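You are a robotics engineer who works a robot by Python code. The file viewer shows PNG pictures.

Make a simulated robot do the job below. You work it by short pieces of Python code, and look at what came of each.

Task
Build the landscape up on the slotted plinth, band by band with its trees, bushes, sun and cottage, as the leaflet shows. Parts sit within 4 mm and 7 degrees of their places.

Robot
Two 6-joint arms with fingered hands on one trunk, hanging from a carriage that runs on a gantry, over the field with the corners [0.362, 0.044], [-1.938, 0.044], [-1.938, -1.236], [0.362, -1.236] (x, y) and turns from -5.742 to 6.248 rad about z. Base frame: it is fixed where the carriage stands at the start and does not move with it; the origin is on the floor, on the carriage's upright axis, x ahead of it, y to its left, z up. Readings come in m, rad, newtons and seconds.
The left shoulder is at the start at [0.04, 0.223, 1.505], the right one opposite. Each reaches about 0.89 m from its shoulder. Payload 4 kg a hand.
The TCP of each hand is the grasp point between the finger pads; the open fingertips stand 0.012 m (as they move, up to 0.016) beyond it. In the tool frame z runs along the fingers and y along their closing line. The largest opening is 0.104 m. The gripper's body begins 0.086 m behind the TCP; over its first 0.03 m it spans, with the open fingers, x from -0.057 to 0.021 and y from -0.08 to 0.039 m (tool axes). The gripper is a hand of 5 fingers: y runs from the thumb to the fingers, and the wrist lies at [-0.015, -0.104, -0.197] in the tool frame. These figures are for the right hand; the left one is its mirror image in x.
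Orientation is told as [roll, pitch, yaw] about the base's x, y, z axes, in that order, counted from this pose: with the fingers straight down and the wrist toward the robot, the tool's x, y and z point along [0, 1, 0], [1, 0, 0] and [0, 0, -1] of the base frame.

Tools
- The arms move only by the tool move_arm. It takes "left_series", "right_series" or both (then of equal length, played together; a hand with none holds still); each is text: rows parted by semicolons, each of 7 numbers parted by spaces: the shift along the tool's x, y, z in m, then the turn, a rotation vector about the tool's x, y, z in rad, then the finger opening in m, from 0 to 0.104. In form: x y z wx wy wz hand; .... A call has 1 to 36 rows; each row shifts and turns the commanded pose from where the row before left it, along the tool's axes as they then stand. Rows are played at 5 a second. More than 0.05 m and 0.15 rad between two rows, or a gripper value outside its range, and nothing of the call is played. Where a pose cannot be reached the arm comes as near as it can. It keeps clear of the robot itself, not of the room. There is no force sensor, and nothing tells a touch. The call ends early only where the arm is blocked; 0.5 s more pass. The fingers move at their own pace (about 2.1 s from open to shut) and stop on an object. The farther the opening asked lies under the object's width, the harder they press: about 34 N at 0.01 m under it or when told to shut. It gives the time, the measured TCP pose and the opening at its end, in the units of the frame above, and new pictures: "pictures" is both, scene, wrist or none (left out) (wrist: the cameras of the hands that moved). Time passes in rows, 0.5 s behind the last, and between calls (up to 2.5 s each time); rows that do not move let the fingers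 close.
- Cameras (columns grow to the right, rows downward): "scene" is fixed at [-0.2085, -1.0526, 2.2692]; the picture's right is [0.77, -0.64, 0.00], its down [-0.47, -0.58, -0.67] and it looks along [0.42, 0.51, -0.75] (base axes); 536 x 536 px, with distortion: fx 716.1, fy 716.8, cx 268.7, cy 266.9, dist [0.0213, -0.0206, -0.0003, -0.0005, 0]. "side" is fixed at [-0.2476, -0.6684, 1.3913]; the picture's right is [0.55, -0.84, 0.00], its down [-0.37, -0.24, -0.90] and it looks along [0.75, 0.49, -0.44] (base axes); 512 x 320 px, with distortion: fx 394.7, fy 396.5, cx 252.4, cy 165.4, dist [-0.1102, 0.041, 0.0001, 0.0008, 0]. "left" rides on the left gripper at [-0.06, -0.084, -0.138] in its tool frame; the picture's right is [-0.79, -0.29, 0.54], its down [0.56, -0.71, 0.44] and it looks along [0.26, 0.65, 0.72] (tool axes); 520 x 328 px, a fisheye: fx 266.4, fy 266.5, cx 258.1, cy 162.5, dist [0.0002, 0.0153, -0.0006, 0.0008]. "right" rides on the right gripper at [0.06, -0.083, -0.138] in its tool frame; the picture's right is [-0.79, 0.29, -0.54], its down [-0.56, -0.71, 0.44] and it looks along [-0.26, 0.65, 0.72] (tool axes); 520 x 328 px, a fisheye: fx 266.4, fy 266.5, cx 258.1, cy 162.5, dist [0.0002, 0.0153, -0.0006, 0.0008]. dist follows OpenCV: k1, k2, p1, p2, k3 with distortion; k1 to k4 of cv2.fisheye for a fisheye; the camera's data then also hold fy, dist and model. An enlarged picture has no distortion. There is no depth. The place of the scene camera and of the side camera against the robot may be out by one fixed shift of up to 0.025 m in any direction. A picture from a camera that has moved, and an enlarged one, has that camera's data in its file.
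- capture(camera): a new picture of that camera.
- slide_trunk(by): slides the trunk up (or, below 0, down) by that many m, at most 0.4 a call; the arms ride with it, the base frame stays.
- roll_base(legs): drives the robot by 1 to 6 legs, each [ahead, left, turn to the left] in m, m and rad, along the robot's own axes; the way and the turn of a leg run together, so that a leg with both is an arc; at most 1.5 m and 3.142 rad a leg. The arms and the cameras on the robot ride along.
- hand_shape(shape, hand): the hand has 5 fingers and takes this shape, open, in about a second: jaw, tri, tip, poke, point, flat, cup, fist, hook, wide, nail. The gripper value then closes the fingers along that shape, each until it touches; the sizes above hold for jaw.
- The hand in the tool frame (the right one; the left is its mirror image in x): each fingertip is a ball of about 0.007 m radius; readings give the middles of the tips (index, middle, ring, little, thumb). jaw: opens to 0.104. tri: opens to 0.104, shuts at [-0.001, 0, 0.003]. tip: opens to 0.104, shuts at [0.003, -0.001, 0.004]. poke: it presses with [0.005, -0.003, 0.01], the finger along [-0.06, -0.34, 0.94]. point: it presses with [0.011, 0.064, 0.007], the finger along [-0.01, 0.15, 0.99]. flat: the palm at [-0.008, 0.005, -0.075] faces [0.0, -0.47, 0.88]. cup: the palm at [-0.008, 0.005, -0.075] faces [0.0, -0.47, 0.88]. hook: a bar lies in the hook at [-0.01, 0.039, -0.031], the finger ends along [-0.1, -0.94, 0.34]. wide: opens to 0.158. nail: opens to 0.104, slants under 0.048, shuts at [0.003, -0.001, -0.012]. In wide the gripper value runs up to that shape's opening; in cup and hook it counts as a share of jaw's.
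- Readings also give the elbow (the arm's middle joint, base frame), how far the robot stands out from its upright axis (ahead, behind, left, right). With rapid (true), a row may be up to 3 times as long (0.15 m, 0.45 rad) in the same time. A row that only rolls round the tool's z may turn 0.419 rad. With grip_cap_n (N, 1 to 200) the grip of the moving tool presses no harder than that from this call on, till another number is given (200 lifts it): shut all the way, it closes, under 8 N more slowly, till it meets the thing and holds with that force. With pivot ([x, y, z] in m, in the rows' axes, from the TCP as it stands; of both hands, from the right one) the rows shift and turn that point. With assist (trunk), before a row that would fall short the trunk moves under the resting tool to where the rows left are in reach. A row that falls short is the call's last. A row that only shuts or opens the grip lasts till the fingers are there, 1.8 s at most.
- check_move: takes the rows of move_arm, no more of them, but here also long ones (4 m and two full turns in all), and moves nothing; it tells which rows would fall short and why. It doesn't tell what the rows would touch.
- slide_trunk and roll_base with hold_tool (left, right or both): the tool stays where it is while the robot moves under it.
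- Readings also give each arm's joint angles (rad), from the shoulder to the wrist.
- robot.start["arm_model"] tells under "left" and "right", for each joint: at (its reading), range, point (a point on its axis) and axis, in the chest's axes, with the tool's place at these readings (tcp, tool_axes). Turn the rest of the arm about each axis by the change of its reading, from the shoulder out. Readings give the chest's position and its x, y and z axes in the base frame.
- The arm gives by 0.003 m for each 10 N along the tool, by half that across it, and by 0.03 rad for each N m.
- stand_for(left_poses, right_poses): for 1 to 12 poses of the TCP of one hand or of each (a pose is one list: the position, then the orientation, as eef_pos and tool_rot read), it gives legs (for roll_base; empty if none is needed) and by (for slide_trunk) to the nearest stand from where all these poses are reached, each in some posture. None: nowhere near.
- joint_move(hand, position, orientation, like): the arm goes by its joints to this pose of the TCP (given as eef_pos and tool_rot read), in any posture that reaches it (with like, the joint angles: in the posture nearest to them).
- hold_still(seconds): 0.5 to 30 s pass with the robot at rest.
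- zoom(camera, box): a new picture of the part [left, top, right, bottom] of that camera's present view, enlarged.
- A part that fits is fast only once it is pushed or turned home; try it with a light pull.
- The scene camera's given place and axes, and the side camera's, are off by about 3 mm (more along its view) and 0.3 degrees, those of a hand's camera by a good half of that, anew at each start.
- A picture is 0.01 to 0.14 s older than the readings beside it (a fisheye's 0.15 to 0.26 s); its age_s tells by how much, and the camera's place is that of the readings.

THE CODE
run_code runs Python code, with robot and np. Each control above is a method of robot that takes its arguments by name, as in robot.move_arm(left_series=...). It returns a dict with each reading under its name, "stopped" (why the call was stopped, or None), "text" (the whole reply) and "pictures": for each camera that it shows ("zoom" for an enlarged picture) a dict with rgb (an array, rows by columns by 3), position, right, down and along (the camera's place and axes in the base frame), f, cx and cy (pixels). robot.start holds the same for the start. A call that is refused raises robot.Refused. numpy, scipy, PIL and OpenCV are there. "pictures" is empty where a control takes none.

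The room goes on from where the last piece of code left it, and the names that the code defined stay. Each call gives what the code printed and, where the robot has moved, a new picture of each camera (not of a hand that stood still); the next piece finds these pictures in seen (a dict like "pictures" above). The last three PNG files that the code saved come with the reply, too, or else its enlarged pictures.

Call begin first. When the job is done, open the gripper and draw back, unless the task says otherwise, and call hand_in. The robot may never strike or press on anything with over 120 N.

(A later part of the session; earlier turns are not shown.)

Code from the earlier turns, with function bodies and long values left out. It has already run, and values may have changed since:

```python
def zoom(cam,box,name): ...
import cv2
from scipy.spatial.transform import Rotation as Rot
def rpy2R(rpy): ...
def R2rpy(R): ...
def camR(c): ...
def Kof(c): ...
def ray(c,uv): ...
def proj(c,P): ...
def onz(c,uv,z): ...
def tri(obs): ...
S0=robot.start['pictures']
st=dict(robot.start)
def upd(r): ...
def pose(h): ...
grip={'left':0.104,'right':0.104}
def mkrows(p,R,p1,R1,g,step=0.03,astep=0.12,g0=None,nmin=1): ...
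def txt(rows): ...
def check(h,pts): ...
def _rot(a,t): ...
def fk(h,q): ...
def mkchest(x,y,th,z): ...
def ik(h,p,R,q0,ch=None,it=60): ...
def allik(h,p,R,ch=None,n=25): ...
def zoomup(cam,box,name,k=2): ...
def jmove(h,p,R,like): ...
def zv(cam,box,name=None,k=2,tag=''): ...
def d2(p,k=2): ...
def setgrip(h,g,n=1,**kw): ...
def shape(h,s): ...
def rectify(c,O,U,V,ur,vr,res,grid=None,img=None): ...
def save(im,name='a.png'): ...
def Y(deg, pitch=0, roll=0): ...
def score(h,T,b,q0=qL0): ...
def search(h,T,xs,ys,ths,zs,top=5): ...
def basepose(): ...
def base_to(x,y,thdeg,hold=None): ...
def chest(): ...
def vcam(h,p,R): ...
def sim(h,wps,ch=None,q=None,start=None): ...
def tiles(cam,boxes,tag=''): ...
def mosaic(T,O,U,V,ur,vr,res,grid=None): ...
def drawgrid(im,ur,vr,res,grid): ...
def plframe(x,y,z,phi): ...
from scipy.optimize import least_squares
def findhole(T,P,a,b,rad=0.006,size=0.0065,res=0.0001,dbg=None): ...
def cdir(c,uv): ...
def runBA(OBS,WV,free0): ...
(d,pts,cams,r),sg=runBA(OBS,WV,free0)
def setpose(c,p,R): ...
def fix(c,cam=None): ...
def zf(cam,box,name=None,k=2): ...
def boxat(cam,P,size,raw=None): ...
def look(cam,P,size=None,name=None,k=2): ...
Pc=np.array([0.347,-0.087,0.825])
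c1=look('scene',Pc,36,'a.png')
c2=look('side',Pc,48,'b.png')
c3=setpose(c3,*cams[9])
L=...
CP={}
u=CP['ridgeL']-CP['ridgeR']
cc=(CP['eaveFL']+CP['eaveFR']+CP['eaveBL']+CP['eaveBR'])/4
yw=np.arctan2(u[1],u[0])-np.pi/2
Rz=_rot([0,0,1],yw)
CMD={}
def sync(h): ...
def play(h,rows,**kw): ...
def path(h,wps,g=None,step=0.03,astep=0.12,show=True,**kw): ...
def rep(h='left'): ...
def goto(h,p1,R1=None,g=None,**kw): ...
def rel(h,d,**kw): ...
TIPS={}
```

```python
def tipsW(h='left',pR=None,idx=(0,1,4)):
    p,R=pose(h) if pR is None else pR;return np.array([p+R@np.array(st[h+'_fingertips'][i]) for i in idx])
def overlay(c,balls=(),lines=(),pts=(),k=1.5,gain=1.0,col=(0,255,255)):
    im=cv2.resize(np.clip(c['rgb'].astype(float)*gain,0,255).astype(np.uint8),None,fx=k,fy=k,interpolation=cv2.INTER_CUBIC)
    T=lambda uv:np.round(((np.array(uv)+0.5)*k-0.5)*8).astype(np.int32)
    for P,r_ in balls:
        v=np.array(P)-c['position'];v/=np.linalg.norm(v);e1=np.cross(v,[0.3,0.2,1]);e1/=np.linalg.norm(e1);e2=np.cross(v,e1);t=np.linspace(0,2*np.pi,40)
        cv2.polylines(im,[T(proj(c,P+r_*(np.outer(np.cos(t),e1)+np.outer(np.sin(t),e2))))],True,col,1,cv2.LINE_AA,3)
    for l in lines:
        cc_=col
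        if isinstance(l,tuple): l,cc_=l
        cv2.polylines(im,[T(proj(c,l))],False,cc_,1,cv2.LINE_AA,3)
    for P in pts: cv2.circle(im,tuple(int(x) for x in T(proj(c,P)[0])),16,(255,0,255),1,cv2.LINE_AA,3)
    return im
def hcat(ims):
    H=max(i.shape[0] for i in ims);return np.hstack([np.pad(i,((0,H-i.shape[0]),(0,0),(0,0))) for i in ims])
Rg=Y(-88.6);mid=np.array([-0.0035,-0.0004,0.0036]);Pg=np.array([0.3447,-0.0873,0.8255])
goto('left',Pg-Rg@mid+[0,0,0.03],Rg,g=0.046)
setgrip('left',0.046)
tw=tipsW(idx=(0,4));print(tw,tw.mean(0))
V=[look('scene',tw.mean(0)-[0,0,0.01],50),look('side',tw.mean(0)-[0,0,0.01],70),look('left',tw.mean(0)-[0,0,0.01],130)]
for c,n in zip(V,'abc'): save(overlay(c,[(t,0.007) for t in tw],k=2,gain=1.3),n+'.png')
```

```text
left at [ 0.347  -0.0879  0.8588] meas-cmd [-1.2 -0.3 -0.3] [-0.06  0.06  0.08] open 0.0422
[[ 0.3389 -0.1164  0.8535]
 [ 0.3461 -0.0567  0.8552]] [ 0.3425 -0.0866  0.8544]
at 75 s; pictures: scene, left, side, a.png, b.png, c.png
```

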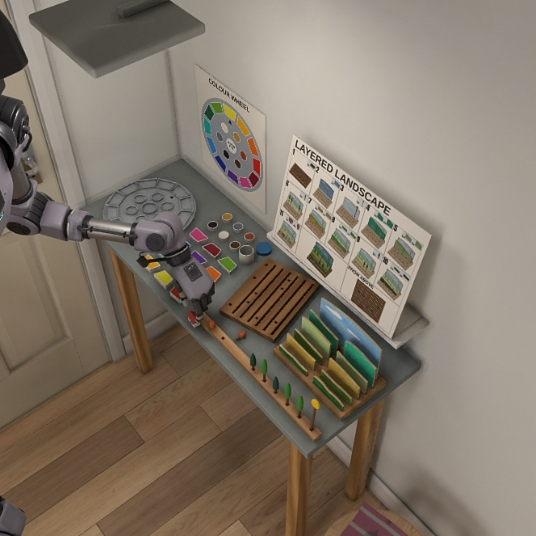

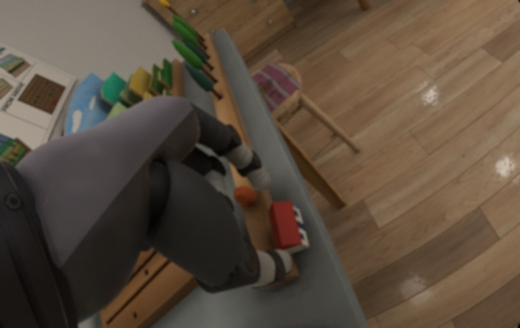

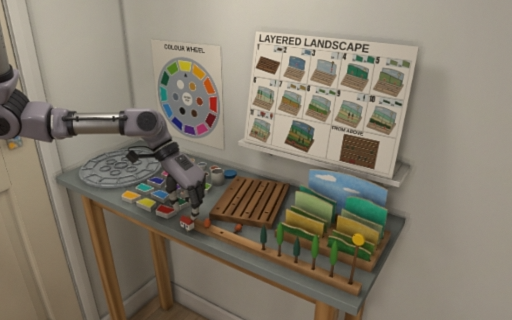

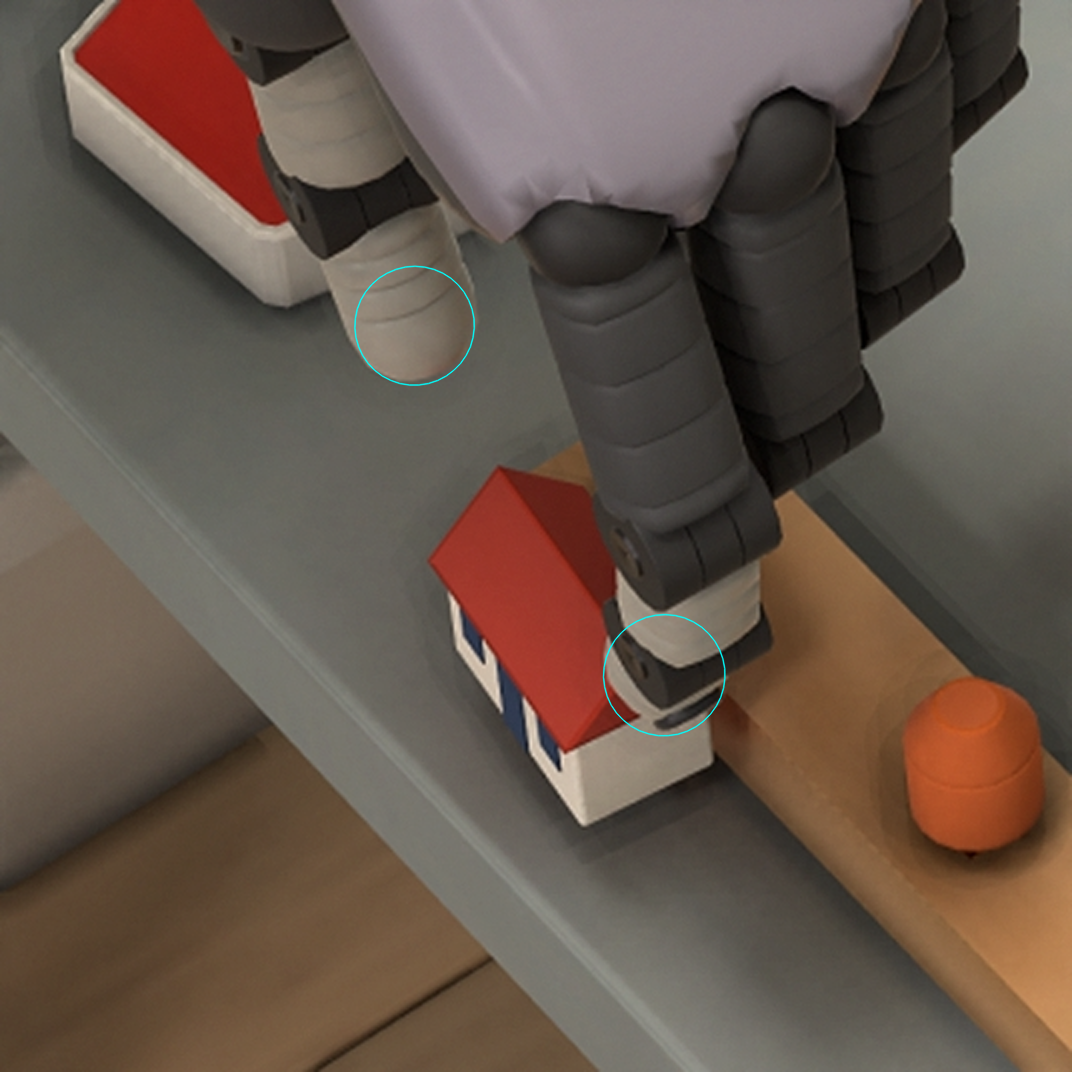

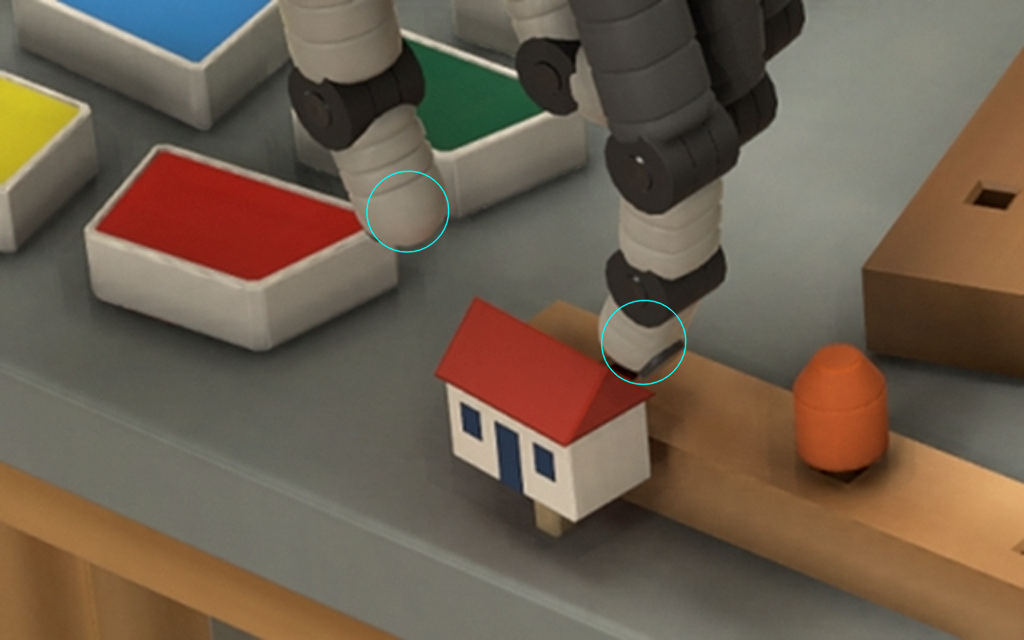

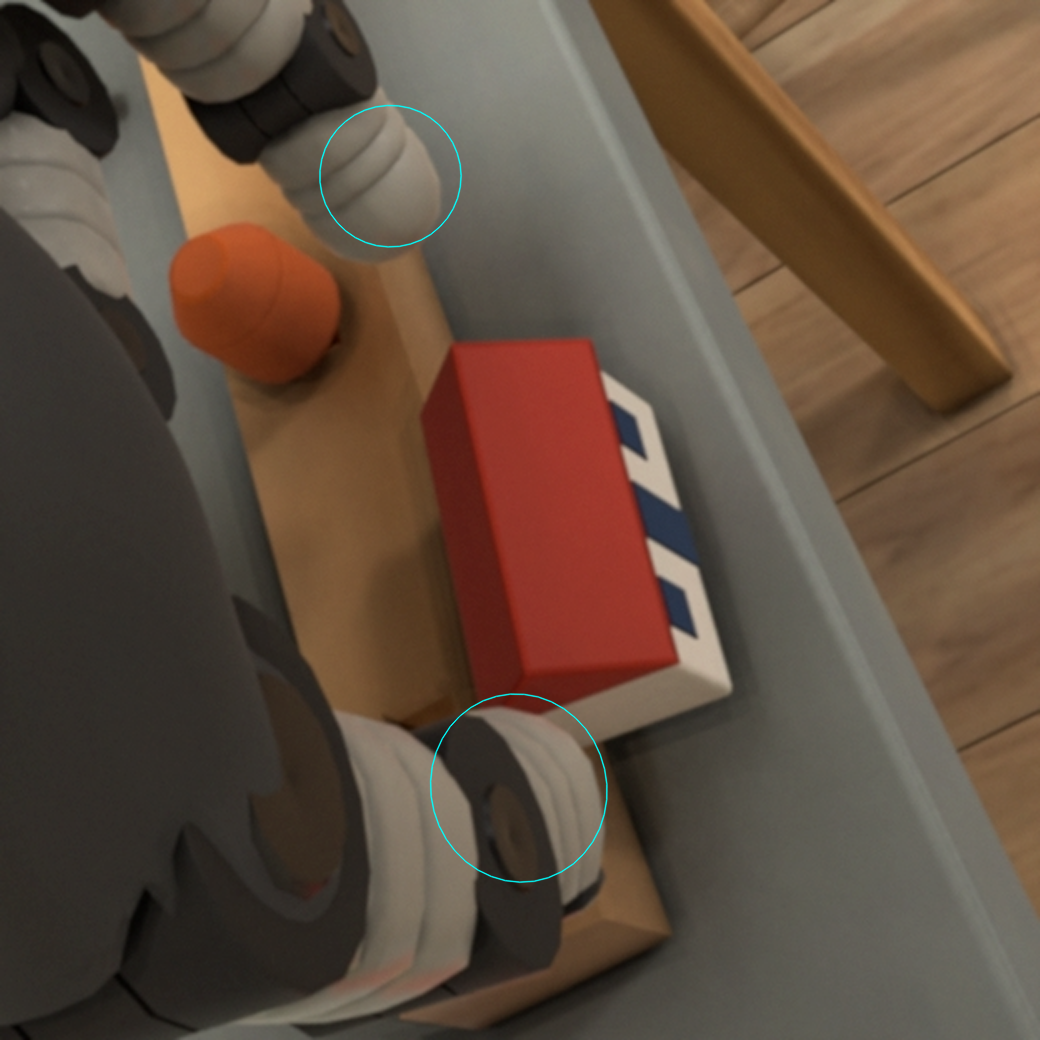

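```python
rel('left',[0.001,-0.0003,-0.030],step=0.008)
tw=tipsW(idx=(0,4));print(tw,tw.mean(0))
def three(P,sizes=(50,70,130),balls=(),lines=(),pts=(),k=1.3,name='a.png',cams=('scene','side','left')):
    V=[look(cn,P,s) for cn,s in zip(cams,sizes)]
    save(hcat([overlay(c,balls,lines,pts,k=k if c['cam']!='side' else k*1.2,gain=1.25) for c in V]),name);return V
V=three(tw.mean(0),balls=[(t,0.007) for t in tw])
```

```text
left at [ 0.3481 -0.0868  0.8304] meas-cmd [-1.1  1.1  1.3] [-0.12  0.05  0.08] open 0.0454
[[ 0.3405 -0.1154  0.8256]
 [ 0.3477 -0.0557  0.8271]] [ 0.3441 -0.0856  0.8264]
at 76 s; pictures: scene, left, side
```

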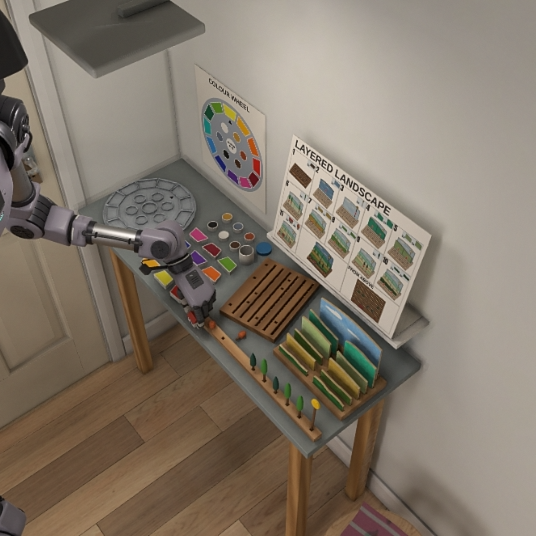

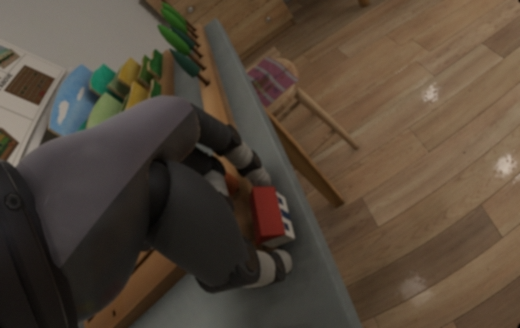

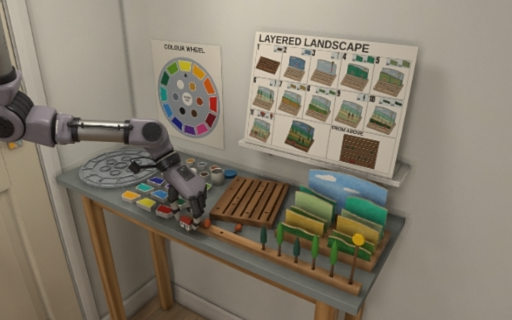

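View /workdir/runs/start0/a.png

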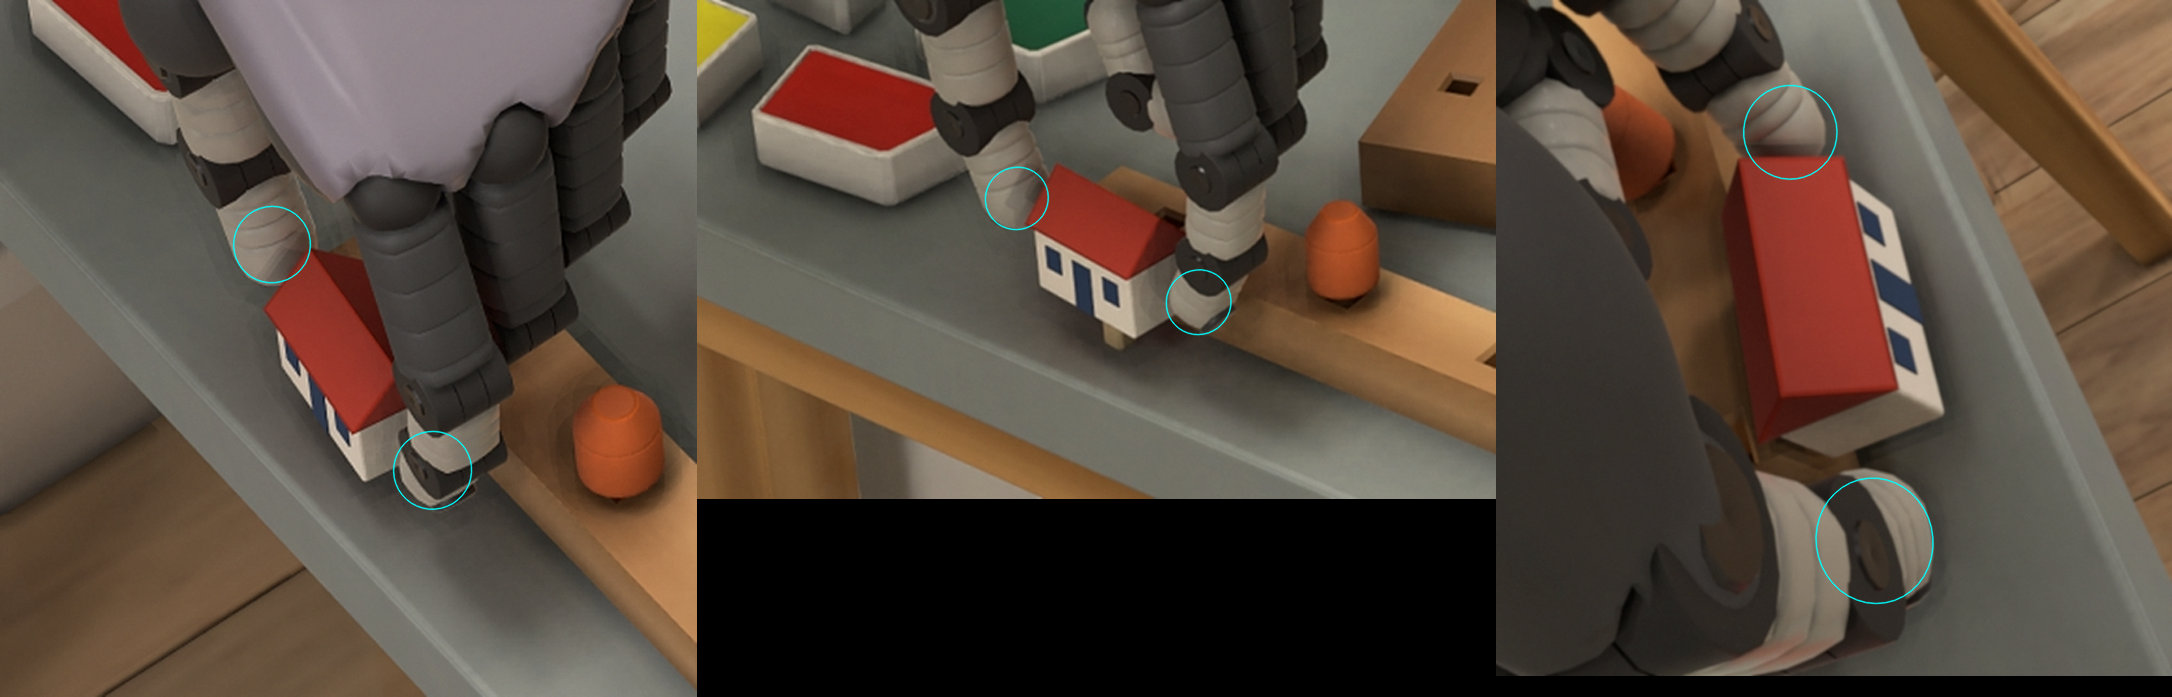

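```python
def three(P,sizes=(50,70,130),balls=(),lines=(),pts=(),k=1.1,name='a.png',cams=('scene','side','left')):
    V=[look(cn,P,s) for cn,s in zip(cams,sizes)]
    save(hcat([overlay(c,balls,lines,pts,k=k if c['cam']!='side' else k*1.3,gain=1.25) for c in V]),name);return V
rel('left',[0,-0.0007,-0.0008],g=0.040,grip_cap_n=5)
setgrip('left',0.0,n=2,grip_cap_n=5);print(st['left_opening'],st['left_fingertips'])
def cotlines(P,R):
    # P: middle of eaves, R columns: back, left, up
    W=lambda v:np.array(P)+np.array(v,float)/1000@R.T
    L=[[(-10.4,16.8,0),(-10.4,-16.8,0),(10.4,-16.8,0),(10.4,16.8,0),(-10.4,16.8,0),(0,16.8,10.9),(10.4,16.8,0)],[(-10.4,-16.8,0),(0,-16.8,10.9),(10.4,-16.8,0)],[(0,16.8,10.9),(0,-16.8,10.9)],
       [(-8.9,15.9,-16.7),(-8.9,-15.9,-16.7),(8.9,-15.9,-16.7),(8.9,15.9,-16.7),(-8.9,15.9,-16.7)],[(-2.8,2.8,-28.8),(-2.8,-2.8,-28.8),(2.8,-2.8,-28.8),(2.8,2.8,-28.8),(-2.8,2.8,-28.8)]]
    return [W(l) for l in L]
V=three(cc,lines=cotlines(cc,Rz))
```

```text
left at [ 0.3488 -0.0887  0.828 ] meas-cmd [-0.4 -0.1 -0.3] [-0.12  0.05  0.08] open 0.0402
0.029 [[-0.0063, 0.0206, 0.0049], [0.0106, -0.0032, -0.0555], [0.0257, -0.0069, -0.0622], [0.0426, -0.0104, -0.0674], [0.0011, -0.0221, 0.0032]]
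at 78 s; pictures: scene, left, side, a.png
```

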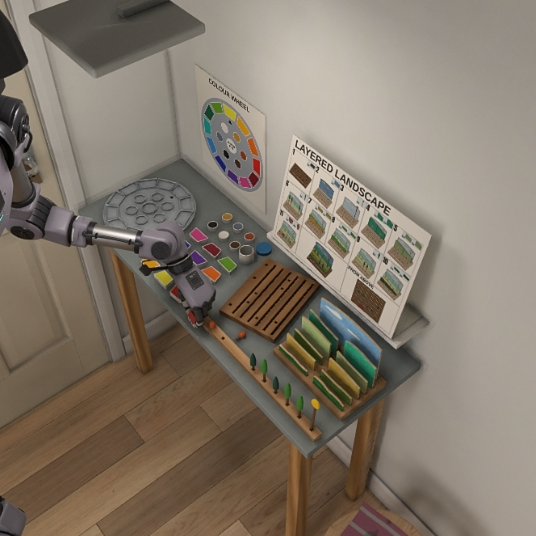

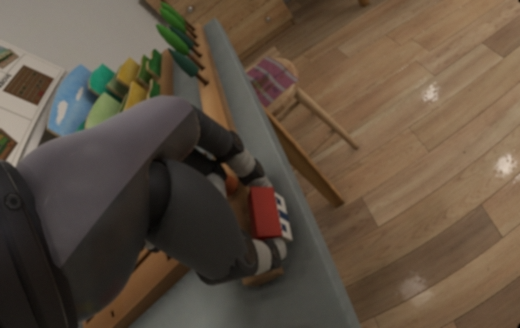

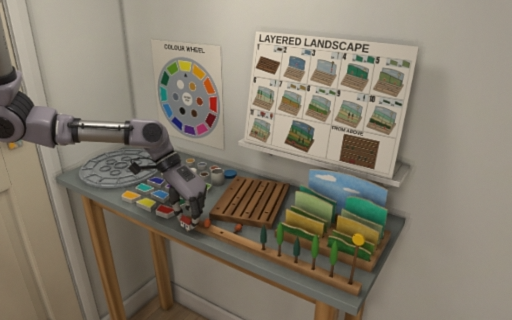

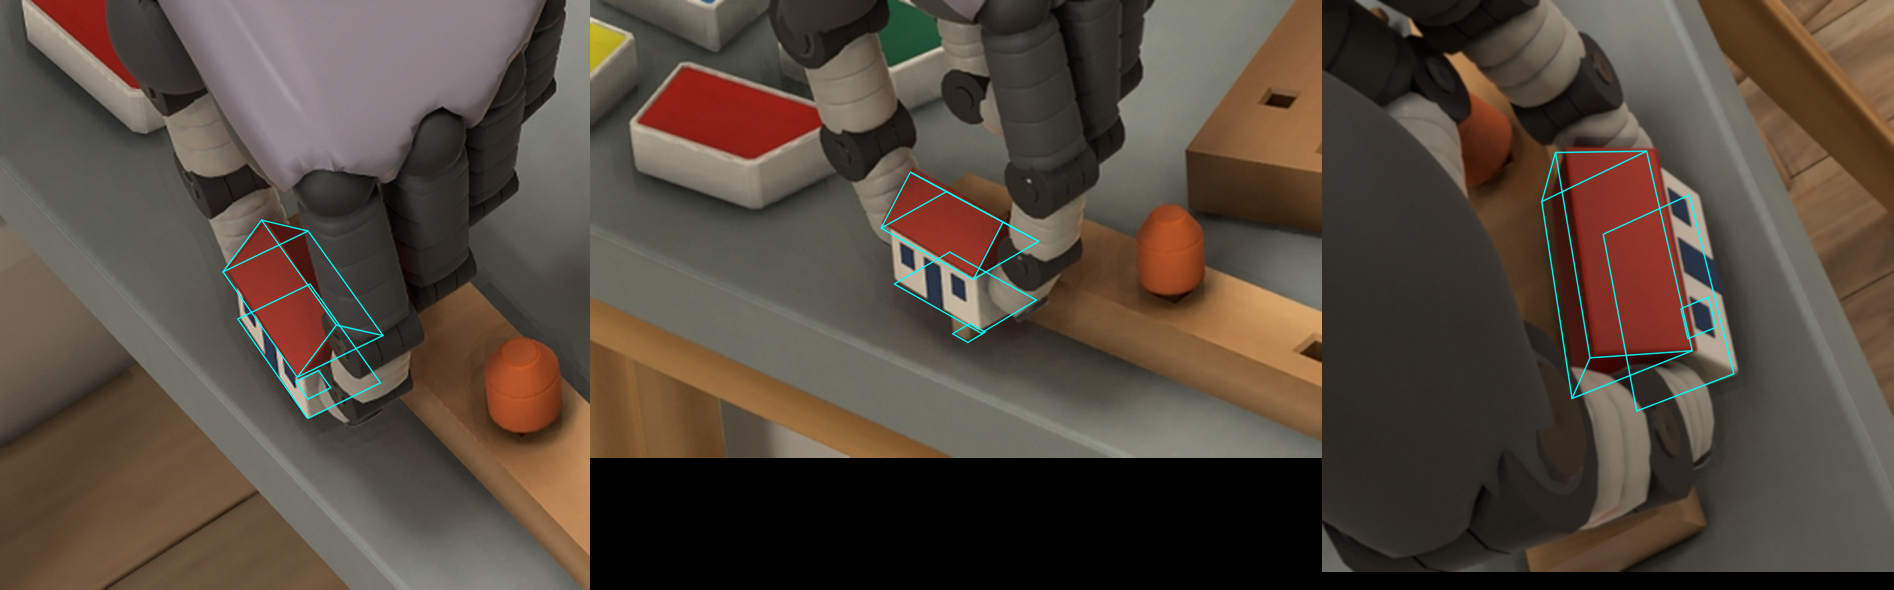

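```python
def attach(P,R,h='left'):
    p,Rt=CMD[h];return Rt.T@(np.array(P)-p),Rt.T@R
def held(off,h='left'):
    p,Rt=CMD[h];return p+Rt@off[0],Rt@off[1]
def tool_for(P,R,off):
    Rt=R@off[1].T;return np.array(P)-Rt@off[0],Rt
off=attach(cc,Rz)
Hc=np.array([0.3696,-0.0804,0.8168])
tgt=tool_for(Hc+[0,0,0.0288+0.004],np.eye(3),off)
path('left',[(CMD['left'][0]+[0,0,0.024],None,None,0.008),(tgt[0]+[0,0,0.004],tgt[1],None,0.01),(tgt[0],tgt[1])])
P,R=held(off)
c1=look('scene',P-[0,0,0.012],36);c2=look('side',P-[0,0,0.012],48);c3=look('left',P-[0,0,0.012],87)
for c,n in zip((c1,c2,c3),'abc'): save(overlay(c,lines=[(l,(0,160,160)) for l in cotlines(P,R)[:3]],k=2,gain=1.2),n+'.png')
```

```text
left at [ 0.3739 -0.0808  0.847 ] meas-cmd [-0.3  0.3  0. ] [-0.3   0.07  0.01] open 0.029
at 80 s; pictures: scene, left, side, a.png, b.png, c.png
```

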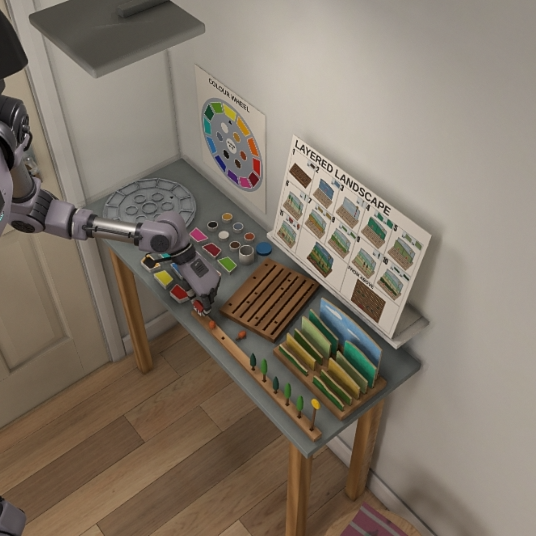

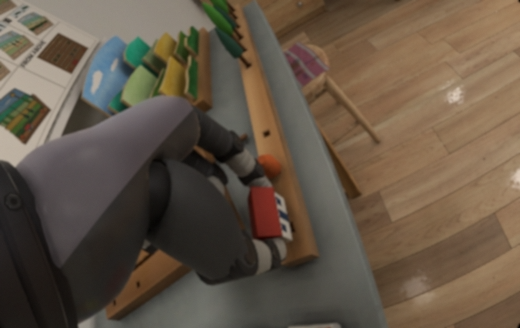

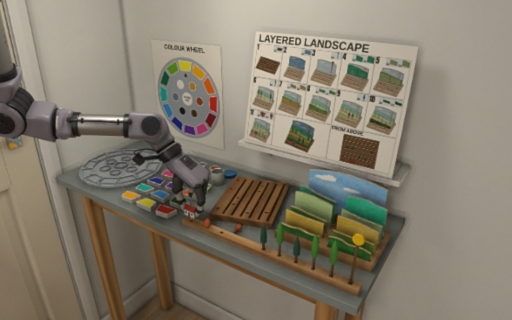

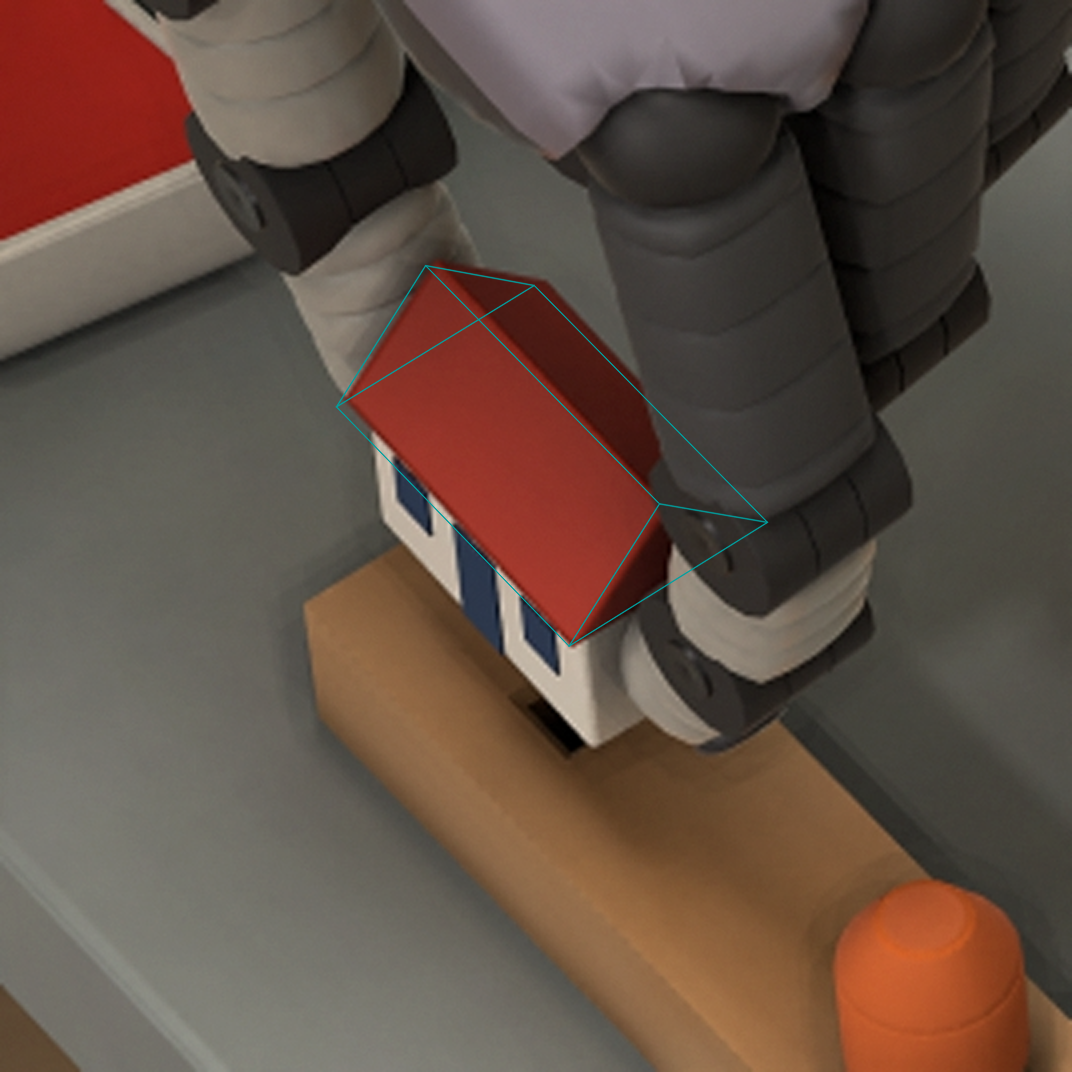

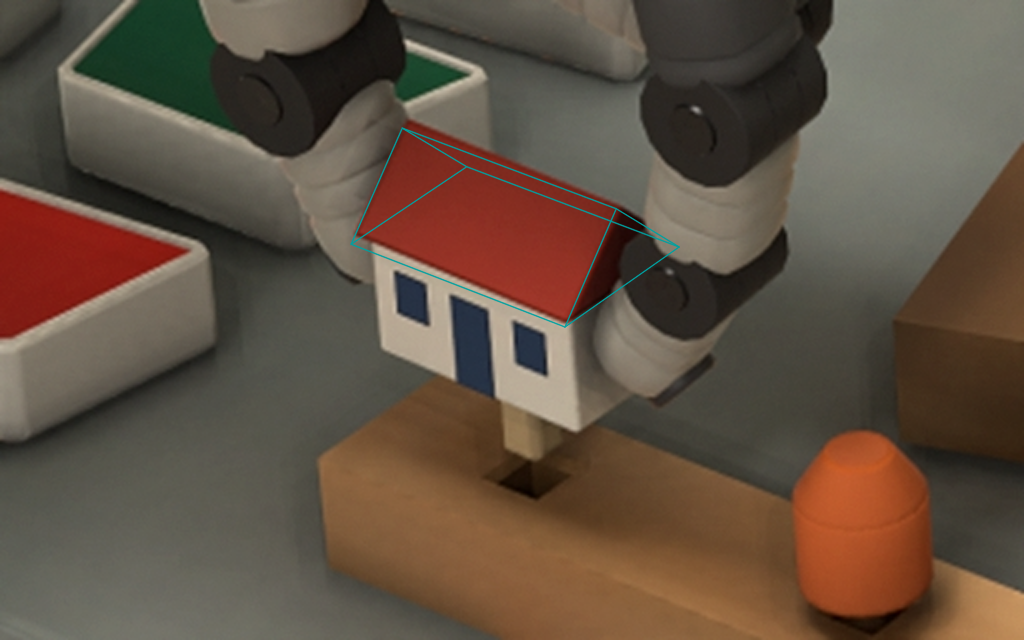

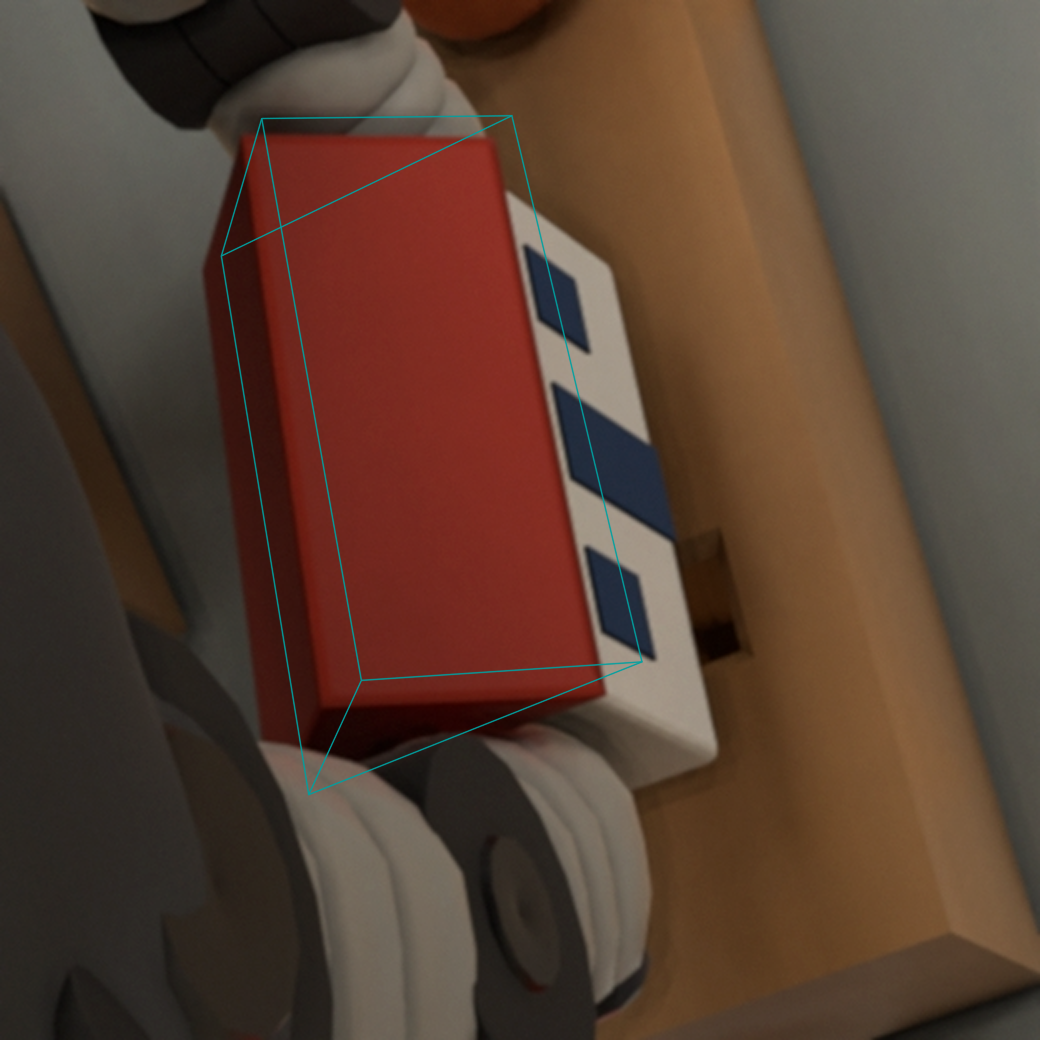

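```python
COT=dict(ridgeL=(0,16.8,10.9),ridgeR=(0,-16.8,10.9),eaveFL=(-10.4,16.8,0),eaveFR=(-10.4,-16.8,0),eaveBR=(10.4,-16.8,0),eaveBL=(10.4,16.8,0),botFR=(-8.9,-15.9,-16.7),botFL=(-8.9,15.9,-16.7),botBR=(8.9,-15.9,-16.7),botBL=(8.9,15.9,-16.7),pegFR=(-2.6,-2.6,-28.6),pegFL=(-2.6,2.6,-28.6),pegBR=(2.6,-2.6,-28.6),pegBL=(2.6,2.6,-28.6))
def fitpose(P,R,obs,model,k=2,prior=(0.01,0.2)):
    def res(x):
        Rn=Rot.from_rotvec(x[3:]).as_matrix()@R;r=[]
        for c,dct in obs:
            for n,uv in dct.items():
                Q=P+x[:3]+Rn@np.array(model[n])/1000;o,dd=ray(c,d2(uv,k));v=Q-o;r+=list((v-dd*(v@dd))/0.0003)
        return np.r_[r,x[:3]/prior[0],x[3:]/prior[1]]
    s=least_squares(res,np.zeros(6),x_scale=0.001);print('fit d mm',np.round(s.x[:3]*1000,2),'rot deg',np.round(np.degrees(s.x[3:]),2),'rms mm',round(np.sqrt(np.mean(s.fun[:-6]**2)*3)*0.3,2))
    return P+s.x[:3],Rot.from_rotvec(s.x[3:]).as_matrix()@R
P2,R2=fitpose(P,R,[(c1,dict(ridgeL=(434,260),eaveFL=(346,399),eaveFR=(570,642),eaveBL=(541,280),botFL=(383,521),botFR=(594,747))),(c2,dict(ridgeL=(409,119),eaveFL=(356,235),eaveFR=(568,322),ridgeR=(621,209),botFL=(381,349),botFR=(580,432),pegFR=(535,462),pegFL=(506,450)))],COT)
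print('peg tip',P2+R2@[0,0,-0.0286],'hole',Hc)
print([onz(c2,d2(u),0.8168) for u in[(483,478),(536,501),(571,476)]])
```

```text
fit d mm [ 0.55 -0.4   0.4 ] rot deg [ 0.18  0.64 -0.89] rms mm 0.34
peg tip [ 0.3698 -0.0807  0.8214] hole [ 0.3696 -0.0804  0.8168]
[array([ 0.3656, -0.0757,  0.8168]), array([ 0.3653, -0.0844,  0.8168]), array([ 0.3717, -0.0845,  0.8168])]
at 80 s; pictures: none, as the robot has not moved
```

```python
off=attach(P2,R2)
t1=tool_for(Hc+[0,0,0.0286+0.003],np.eye(3),off);t2=tool_for(Hc+[0,0,0.0286-0.007],np.eye(3),off)
path('left',[t1,(t2[0],t2[1],None,0.002)])
P,R=held(off);V=three(P-[0,0,0.012],sizes=(40,55,110),lines=cotlines(P,R)[:3])
```

```text
left at [ 0.3728 -0.0809  0.8358] meas-cmd [-0.9 -0.2  0.4] [-0.29  0.27  0.09] open 0.029
at 82 s; pictures: scene, left, side, a.png
```

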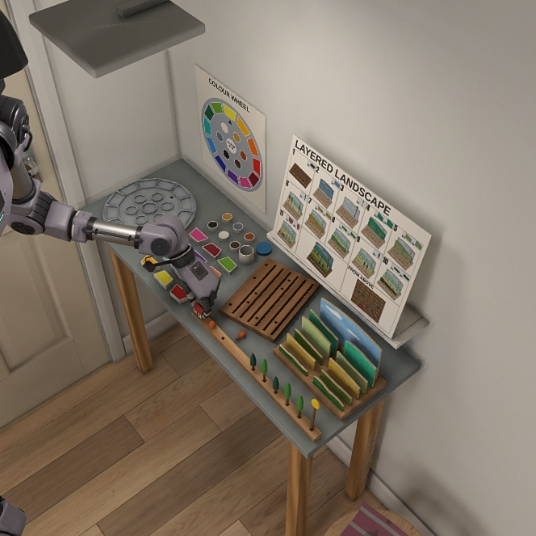

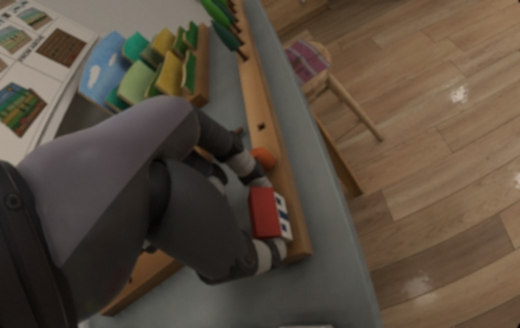

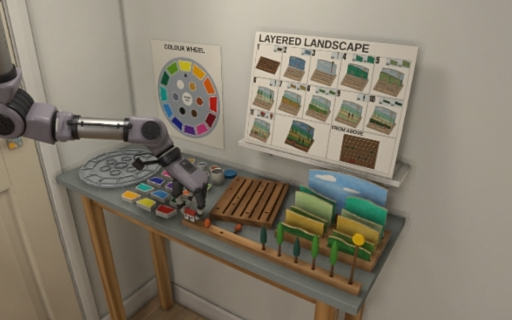

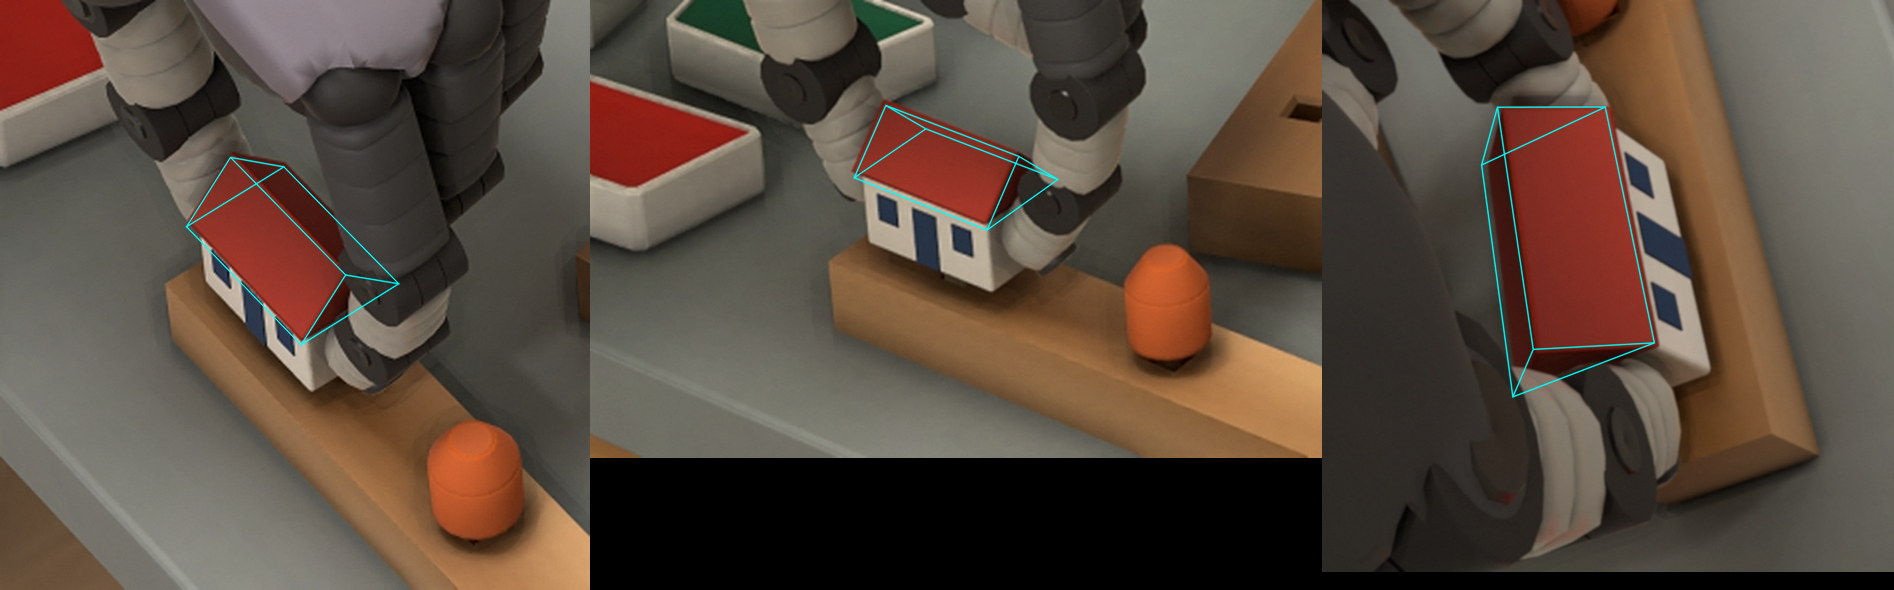

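```python
rel('left',[0,0,-0.004],step=0.002)
setgrip('left',0.042,n=2)
path('left',[(CMD['left'][0]+[0,0,0.04],None,None,0.01),([0.43,-0.15,0.88],Y(-90))])
Pb=np.array([0.409,-0.205,0.81])
c1=look('scene',Pb,36,'a.png');c2=look('side',Pb,48,'b.png');c3=look('left',Pb,87,'c.png')
```

```text
left at [ 0.3738 -0.081   0.8313] meas-cmd [ 0.1 -0.3 -0.1] [-0.3   0.32  0.09] open 0.029
left at [ 0.4302 -0.1491  0.8789] meas-cmd [ 0.2  0.9 -1.1] [-0.34  0.06  0.1 ] open 0.0418
at 86 s; pictures: scene, left, side, a.png, b.png, c.png
```

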